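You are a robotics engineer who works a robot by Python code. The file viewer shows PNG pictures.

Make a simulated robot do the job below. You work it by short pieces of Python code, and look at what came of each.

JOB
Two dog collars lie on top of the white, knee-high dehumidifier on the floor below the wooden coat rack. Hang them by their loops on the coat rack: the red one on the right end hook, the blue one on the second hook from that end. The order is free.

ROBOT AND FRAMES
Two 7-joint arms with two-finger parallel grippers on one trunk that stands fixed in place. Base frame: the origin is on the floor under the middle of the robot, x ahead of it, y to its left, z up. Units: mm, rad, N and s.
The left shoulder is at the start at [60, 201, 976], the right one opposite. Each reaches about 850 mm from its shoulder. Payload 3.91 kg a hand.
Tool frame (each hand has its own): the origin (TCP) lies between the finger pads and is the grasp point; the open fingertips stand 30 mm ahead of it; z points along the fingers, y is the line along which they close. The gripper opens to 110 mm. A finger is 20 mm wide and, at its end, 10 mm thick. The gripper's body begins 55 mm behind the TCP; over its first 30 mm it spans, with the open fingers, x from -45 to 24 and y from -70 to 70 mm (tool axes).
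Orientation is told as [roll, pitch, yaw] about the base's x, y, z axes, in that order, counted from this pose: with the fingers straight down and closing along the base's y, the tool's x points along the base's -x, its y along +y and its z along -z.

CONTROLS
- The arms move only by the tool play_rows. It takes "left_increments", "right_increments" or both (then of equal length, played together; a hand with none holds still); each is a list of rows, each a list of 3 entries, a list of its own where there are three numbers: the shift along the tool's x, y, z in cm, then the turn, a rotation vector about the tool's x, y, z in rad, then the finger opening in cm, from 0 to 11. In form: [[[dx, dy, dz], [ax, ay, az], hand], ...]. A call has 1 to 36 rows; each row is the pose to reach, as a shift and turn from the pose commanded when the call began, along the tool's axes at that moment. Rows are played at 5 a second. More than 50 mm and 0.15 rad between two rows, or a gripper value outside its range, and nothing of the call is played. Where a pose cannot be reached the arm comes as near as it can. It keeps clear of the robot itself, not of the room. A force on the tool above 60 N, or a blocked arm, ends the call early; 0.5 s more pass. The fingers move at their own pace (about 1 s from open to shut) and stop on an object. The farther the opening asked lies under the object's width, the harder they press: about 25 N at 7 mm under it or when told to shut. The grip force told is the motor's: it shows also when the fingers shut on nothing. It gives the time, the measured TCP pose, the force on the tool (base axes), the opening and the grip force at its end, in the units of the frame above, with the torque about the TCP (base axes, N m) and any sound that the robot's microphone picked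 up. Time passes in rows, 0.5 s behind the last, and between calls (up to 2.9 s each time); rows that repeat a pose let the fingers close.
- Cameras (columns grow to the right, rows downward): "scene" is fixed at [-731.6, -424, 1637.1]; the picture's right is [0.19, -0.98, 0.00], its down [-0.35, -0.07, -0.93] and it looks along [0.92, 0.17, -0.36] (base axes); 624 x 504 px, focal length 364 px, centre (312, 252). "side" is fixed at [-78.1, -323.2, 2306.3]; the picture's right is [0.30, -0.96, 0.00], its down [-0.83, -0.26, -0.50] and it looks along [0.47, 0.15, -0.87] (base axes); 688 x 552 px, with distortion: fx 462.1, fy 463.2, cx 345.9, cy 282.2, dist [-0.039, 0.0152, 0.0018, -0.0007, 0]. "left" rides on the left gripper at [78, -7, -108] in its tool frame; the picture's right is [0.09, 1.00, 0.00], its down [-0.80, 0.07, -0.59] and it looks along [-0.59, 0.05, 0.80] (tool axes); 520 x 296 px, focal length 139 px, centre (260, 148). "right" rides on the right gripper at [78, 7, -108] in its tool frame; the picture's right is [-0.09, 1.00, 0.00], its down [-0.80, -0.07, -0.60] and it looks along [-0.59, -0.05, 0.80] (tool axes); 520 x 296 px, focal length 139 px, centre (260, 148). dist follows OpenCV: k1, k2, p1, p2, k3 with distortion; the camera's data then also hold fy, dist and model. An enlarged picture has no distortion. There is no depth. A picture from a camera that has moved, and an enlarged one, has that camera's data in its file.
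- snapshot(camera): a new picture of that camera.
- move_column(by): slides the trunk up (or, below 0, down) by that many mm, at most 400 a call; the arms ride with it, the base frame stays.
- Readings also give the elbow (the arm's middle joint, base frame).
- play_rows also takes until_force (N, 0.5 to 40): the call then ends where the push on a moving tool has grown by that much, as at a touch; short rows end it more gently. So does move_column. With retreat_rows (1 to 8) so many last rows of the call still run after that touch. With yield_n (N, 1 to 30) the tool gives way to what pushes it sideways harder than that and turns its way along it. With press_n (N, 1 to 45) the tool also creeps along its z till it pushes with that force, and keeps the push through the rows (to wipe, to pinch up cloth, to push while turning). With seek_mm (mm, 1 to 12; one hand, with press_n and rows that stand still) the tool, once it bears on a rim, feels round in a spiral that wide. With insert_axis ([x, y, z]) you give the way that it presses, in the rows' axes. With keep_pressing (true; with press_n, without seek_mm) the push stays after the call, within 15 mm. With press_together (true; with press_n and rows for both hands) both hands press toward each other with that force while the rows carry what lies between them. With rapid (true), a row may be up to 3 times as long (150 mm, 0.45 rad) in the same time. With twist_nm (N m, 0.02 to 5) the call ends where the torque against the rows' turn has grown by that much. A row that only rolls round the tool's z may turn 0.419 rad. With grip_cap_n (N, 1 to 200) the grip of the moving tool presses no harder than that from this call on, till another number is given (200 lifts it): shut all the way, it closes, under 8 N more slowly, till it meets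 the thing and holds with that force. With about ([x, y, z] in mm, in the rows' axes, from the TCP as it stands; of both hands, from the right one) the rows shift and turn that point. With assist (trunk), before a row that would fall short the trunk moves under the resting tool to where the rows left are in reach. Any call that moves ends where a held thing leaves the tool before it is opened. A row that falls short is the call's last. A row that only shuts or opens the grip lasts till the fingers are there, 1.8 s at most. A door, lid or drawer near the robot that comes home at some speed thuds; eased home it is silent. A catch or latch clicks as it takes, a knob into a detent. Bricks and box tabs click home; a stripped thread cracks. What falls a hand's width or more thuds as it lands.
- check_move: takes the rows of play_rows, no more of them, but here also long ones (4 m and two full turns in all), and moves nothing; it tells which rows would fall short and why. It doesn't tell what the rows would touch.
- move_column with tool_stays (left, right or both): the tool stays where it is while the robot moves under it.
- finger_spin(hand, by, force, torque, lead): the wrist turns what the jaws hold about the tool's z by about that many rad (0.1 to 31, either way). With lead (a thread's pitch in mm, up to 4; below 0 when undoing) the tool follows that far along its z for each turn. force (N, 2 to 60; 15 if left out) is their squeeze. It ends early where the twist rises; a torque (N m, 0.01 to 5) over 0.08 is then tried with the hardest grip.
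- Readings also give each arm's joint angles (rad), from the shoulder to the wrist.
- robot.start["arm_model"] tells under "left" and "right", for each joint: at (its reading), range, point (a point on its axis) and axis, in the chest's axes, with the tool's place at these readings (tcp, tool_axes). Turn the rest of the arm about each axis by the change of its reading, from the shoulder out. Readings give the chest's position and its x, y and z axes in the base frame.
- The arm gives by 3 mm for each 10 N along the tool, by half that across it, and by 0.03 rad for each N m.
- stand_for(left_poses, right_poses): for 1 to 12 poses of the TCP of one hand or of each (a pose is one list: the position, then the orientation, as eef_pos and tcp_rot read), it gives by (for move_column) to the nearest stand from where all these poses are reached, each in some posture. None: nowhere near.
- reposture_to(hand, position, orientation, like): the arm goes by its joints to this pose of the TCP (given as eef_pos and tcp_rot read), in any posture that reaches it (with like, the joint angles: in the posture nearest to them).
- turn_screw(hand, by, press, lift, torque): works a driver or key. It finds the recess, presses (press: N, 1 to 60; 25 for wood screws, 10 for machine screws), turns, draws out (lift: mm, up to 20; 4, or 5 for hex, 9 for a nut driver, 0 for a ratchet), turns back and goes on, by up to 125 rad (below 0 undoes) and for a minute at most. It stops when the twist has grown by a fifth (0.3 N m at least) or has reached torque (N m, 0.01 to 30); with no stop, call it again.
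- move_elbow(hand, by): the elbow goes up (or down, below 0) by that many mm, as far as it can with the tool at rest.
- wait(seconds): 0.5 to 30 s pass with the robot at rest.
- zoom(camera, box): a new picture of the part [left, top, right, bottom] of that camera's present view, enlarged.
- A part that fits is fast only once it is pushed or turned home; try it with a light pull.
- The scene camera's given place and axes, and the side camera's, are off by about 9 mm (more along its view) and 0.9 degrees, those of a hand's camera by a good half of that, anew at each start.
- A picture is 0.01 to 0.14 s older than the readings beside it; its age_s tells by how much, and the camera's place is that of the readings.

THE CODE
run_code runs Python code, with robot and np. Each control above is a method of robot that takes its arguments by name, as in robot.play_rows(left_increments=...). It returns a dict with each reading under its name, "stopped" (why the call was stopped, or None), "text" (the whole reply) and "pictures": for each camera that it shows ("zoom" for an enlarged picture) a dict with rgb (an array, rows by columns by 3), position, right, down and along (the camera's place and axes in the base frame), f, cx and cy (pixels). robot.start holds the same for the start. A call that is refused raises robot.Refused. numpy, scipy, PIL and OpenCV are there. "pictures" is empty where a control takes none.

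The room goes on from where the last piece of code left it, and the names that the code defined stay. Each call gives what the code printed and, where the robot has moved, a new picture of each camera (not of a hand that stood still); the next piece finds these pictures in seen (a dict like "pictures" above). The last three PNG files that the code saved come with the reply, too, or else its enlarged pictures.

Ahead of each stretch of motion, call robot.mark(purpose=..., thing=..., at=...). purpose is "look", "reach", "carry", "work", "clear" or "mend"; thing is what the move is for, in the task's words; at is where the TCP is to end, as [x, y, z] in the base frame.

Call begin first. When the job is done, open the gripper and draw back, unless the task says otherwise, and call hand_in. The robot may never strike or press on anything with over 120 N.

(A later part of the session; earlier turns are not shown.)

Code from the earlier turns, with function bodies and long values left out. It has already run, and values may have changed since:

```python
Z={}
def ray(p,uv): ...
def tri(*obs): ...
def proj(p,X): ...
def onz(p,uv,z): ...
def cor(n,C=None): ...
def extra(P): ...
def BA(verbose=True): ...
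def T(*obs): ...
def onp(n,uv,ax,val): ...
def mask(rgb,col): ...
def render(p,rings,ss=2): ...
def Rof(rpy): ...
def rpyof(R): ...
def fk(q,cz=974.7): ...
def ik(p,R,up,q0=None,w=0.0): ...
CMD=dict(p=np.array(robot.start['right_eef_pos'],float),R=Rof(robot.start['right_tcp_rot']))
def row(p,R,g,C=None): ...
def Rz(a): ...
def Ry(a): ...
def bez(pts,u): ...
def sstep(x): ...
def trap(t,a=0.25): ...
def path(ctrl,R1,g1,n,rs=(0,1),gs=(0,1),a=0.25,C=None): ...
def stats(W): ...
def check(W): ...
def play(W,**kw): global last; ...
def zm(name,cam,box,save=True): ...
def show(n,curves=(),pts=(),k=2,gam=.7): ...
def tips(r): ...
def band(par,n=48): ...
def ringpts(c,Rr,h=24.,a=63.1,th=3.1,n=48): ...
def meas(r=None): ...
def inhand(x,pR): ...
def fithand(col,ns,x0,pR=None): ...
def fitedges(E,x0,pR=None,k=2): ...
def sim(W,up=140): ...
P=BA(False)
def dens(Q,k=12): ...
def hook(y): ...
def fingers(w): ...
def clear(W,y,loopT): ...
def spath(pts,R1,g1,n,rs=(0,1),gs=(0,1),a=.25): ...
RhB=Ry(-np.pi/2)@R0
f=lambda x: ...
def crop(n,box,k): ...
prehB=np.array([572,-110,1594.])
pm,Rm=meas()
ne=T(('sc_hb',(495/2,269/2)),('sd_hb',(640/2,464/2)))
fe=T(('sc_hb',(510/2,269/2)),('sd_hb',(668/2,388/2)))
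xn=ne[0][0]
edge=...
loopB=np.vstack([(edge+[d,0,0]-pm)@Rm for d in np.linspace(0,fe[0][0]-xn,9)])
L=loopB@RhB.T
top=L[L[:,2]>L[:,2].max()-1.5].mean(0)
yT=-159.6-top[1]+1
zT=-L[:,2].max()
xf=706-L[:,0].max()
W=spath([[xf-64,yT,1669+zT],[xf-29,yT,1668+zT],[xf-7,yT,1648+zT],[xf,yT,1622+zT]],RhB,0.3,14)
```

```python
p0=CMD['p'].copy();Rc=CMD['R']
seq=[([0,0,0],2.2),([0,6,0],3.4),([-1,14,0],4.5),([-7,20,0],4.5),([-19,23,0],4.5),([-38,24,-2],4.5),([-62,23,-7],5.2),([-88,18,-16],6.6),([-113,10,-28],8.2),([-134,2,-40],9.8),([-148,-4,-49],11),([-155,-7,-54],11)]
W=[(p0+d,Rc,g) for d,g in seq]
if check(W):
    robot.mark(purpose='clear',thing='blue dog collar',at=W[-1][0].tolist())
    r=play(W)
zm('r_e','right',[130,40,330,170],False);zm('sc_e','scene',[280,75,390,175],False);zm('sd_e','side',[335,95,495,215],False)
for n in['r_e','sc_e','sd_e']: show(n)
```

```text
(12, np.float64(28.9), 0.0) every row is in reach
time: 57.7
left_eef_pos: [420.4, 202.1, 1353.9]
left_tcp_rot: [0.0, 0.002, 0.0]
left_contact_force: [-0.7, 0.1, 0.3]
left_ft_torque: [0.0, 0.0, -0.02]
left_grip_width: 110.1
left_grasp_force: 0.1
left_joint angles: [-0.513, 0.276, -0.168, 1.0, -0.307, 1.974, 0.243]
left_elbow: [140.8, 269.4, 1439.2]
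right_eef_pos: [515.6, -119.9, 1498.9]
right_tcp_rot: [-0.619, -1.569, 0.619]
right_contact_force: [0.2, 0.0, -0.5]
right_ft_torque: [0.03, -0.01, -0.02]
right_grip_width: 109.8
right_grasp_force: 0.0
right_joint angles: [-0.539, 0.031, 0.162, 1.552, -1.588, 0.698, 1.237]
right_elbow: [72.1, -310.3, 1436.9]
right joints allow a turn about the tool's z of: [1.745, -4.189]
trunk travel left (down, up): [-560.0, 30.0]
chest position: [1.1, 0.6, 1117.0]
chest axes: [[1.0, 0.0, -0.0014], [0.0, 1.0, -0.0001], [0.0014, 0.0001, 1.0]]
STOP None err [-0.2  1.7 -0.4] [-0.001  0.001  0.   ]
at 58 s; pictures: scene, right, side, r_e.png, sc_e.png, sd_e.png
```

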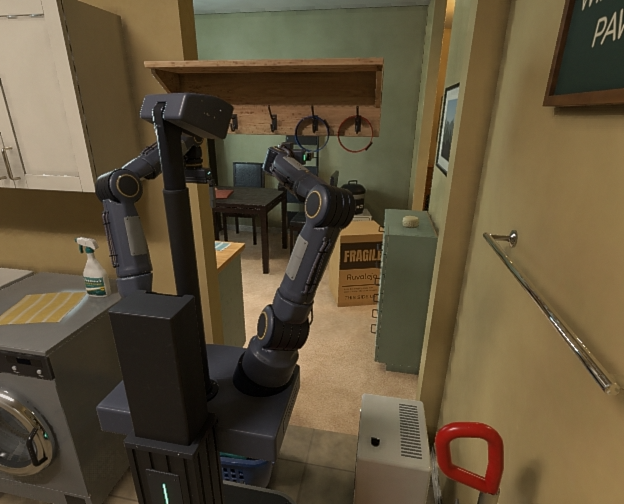

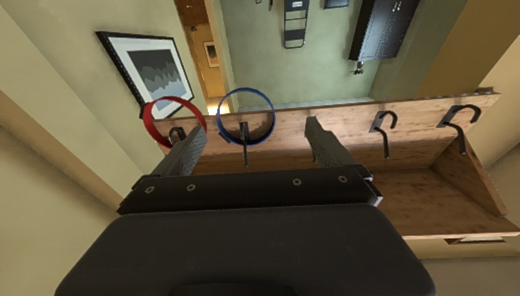

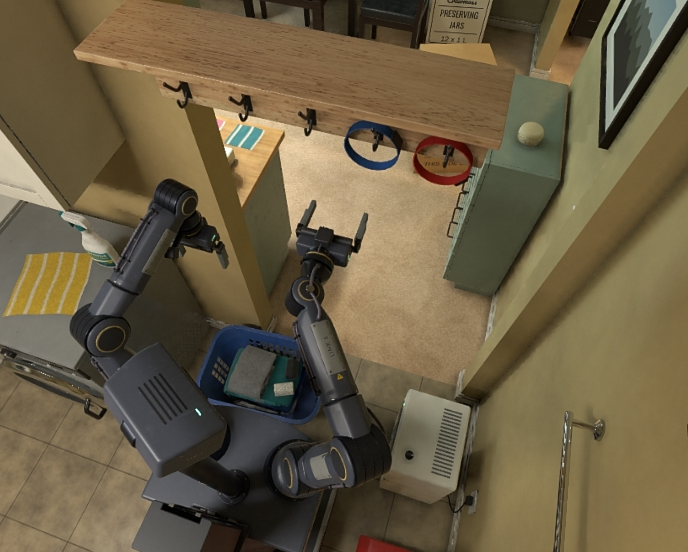

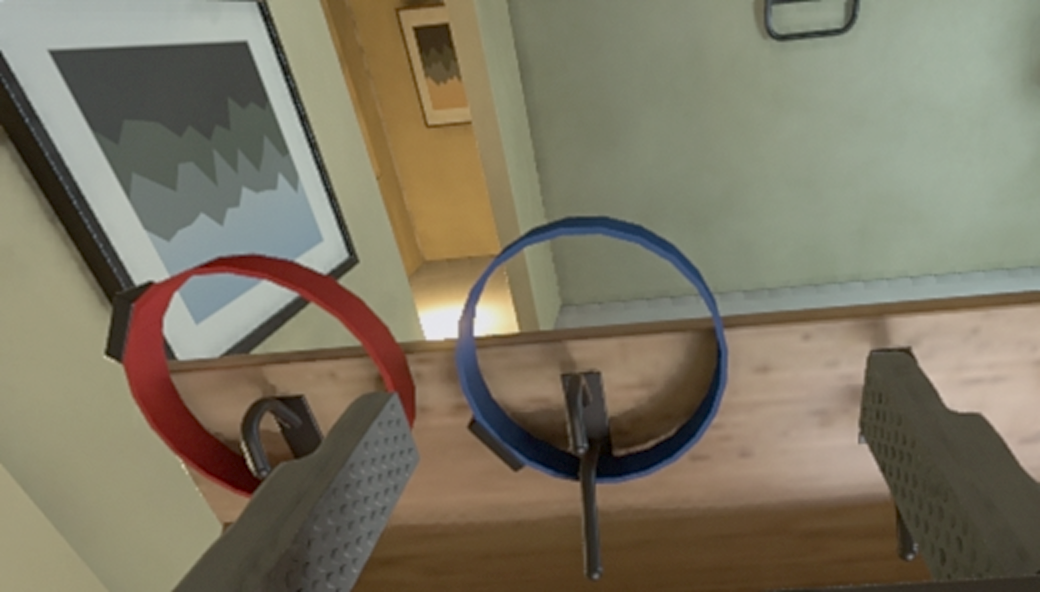

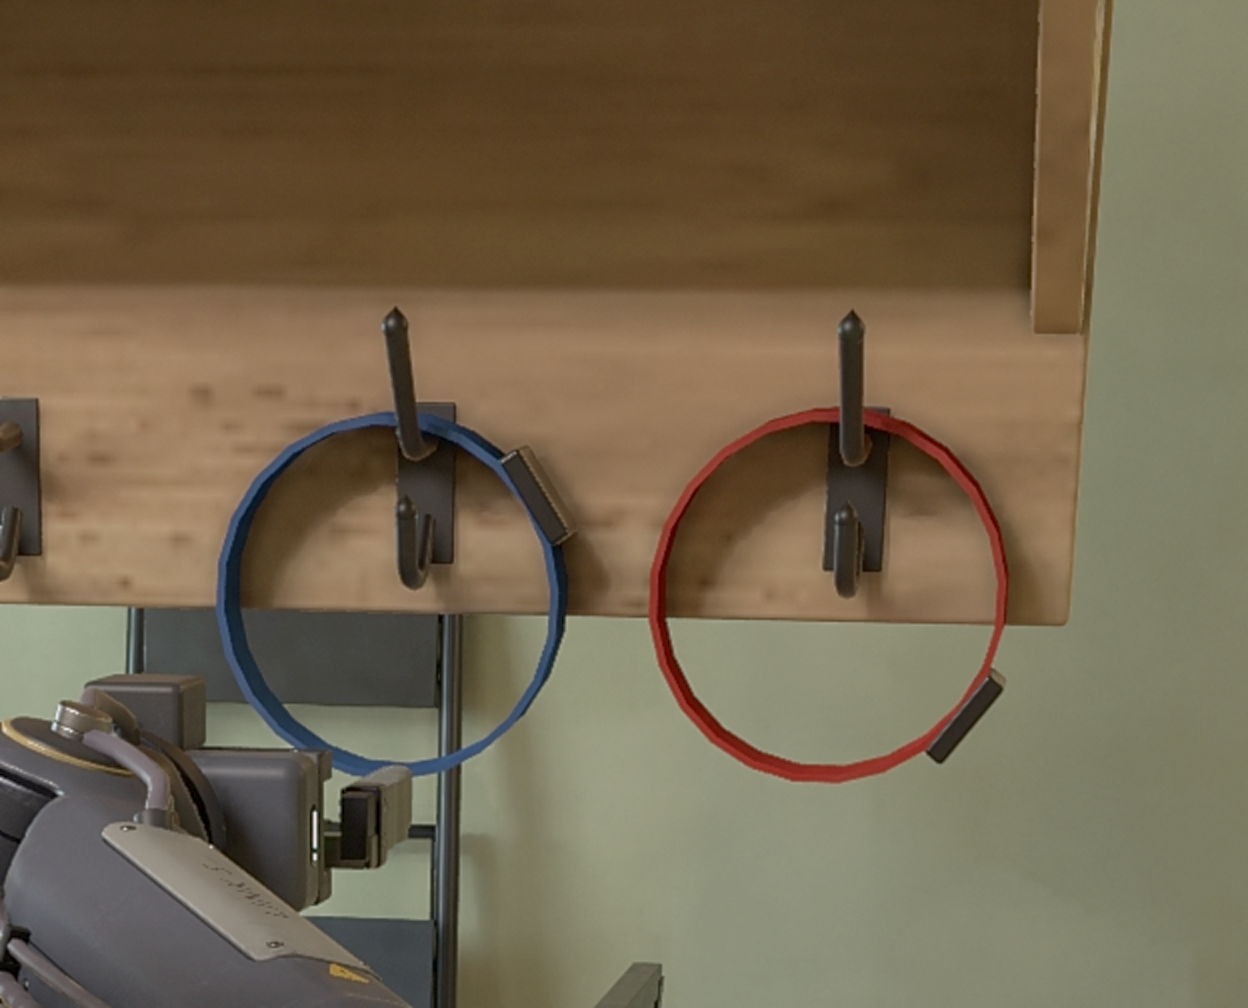

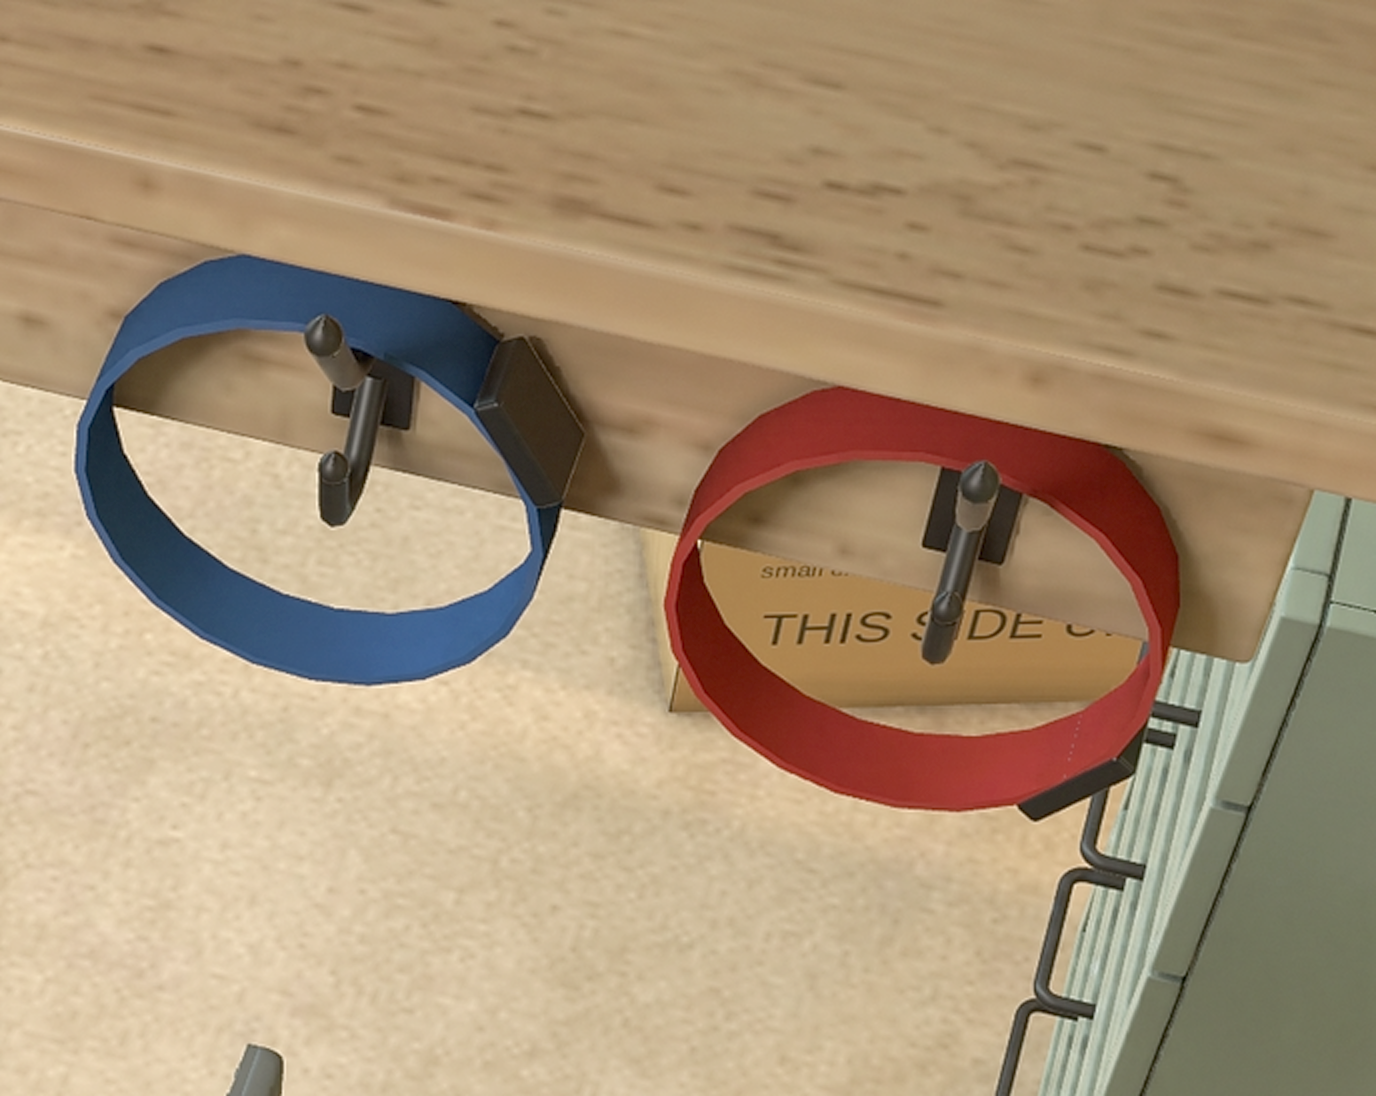

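```python
zm('sd_e2','side',[335,95,495,215]);zm('sd_k','side',[385,385,485,485],False);show('sd_k',pts=[P['knob'],P['gfl'],P['gnr']],k=1)
for col in['red','blue']:
    a,b_=[mask(Z[n]['rgb'],col) for n in['sd_e','sd_e2']];print(col,np.argwhere(a).mean(0).round(1),np.argwhere(b_).mean(0).round(1))
```

```text
red [301.8 460.5] [301.8 460.5]
blue [238.9 147.3] [238.9 147.3]
at 58 s; pictures: sd_e2.png, sd_k.png
```

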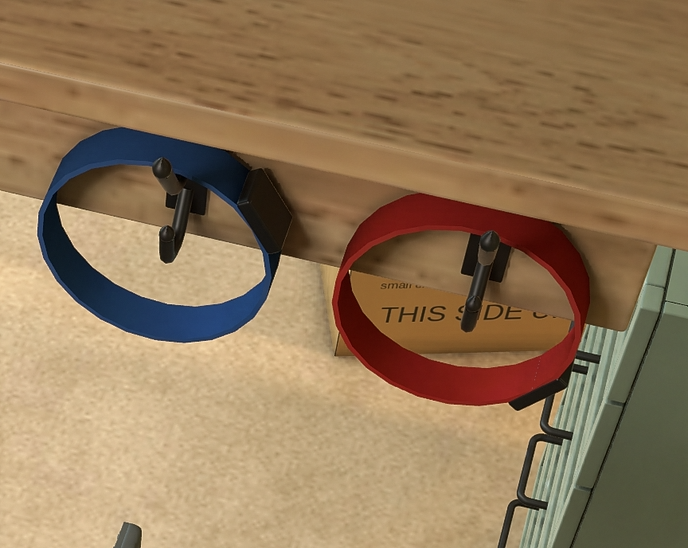

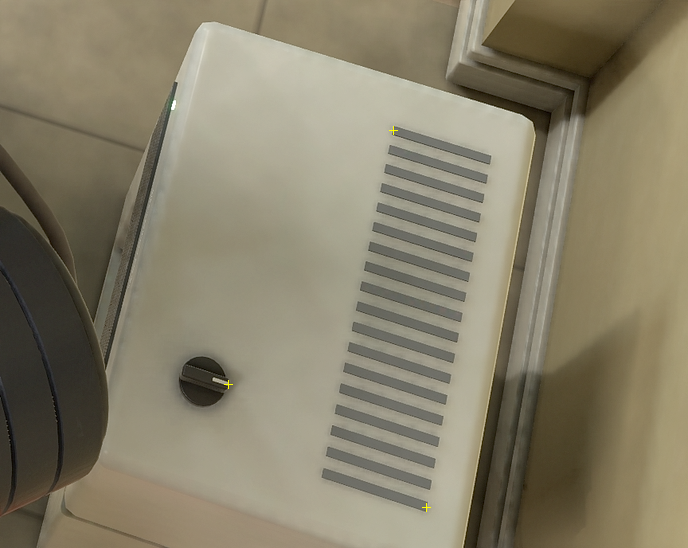

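Request:
hand_in()

```text
Handed in.
```

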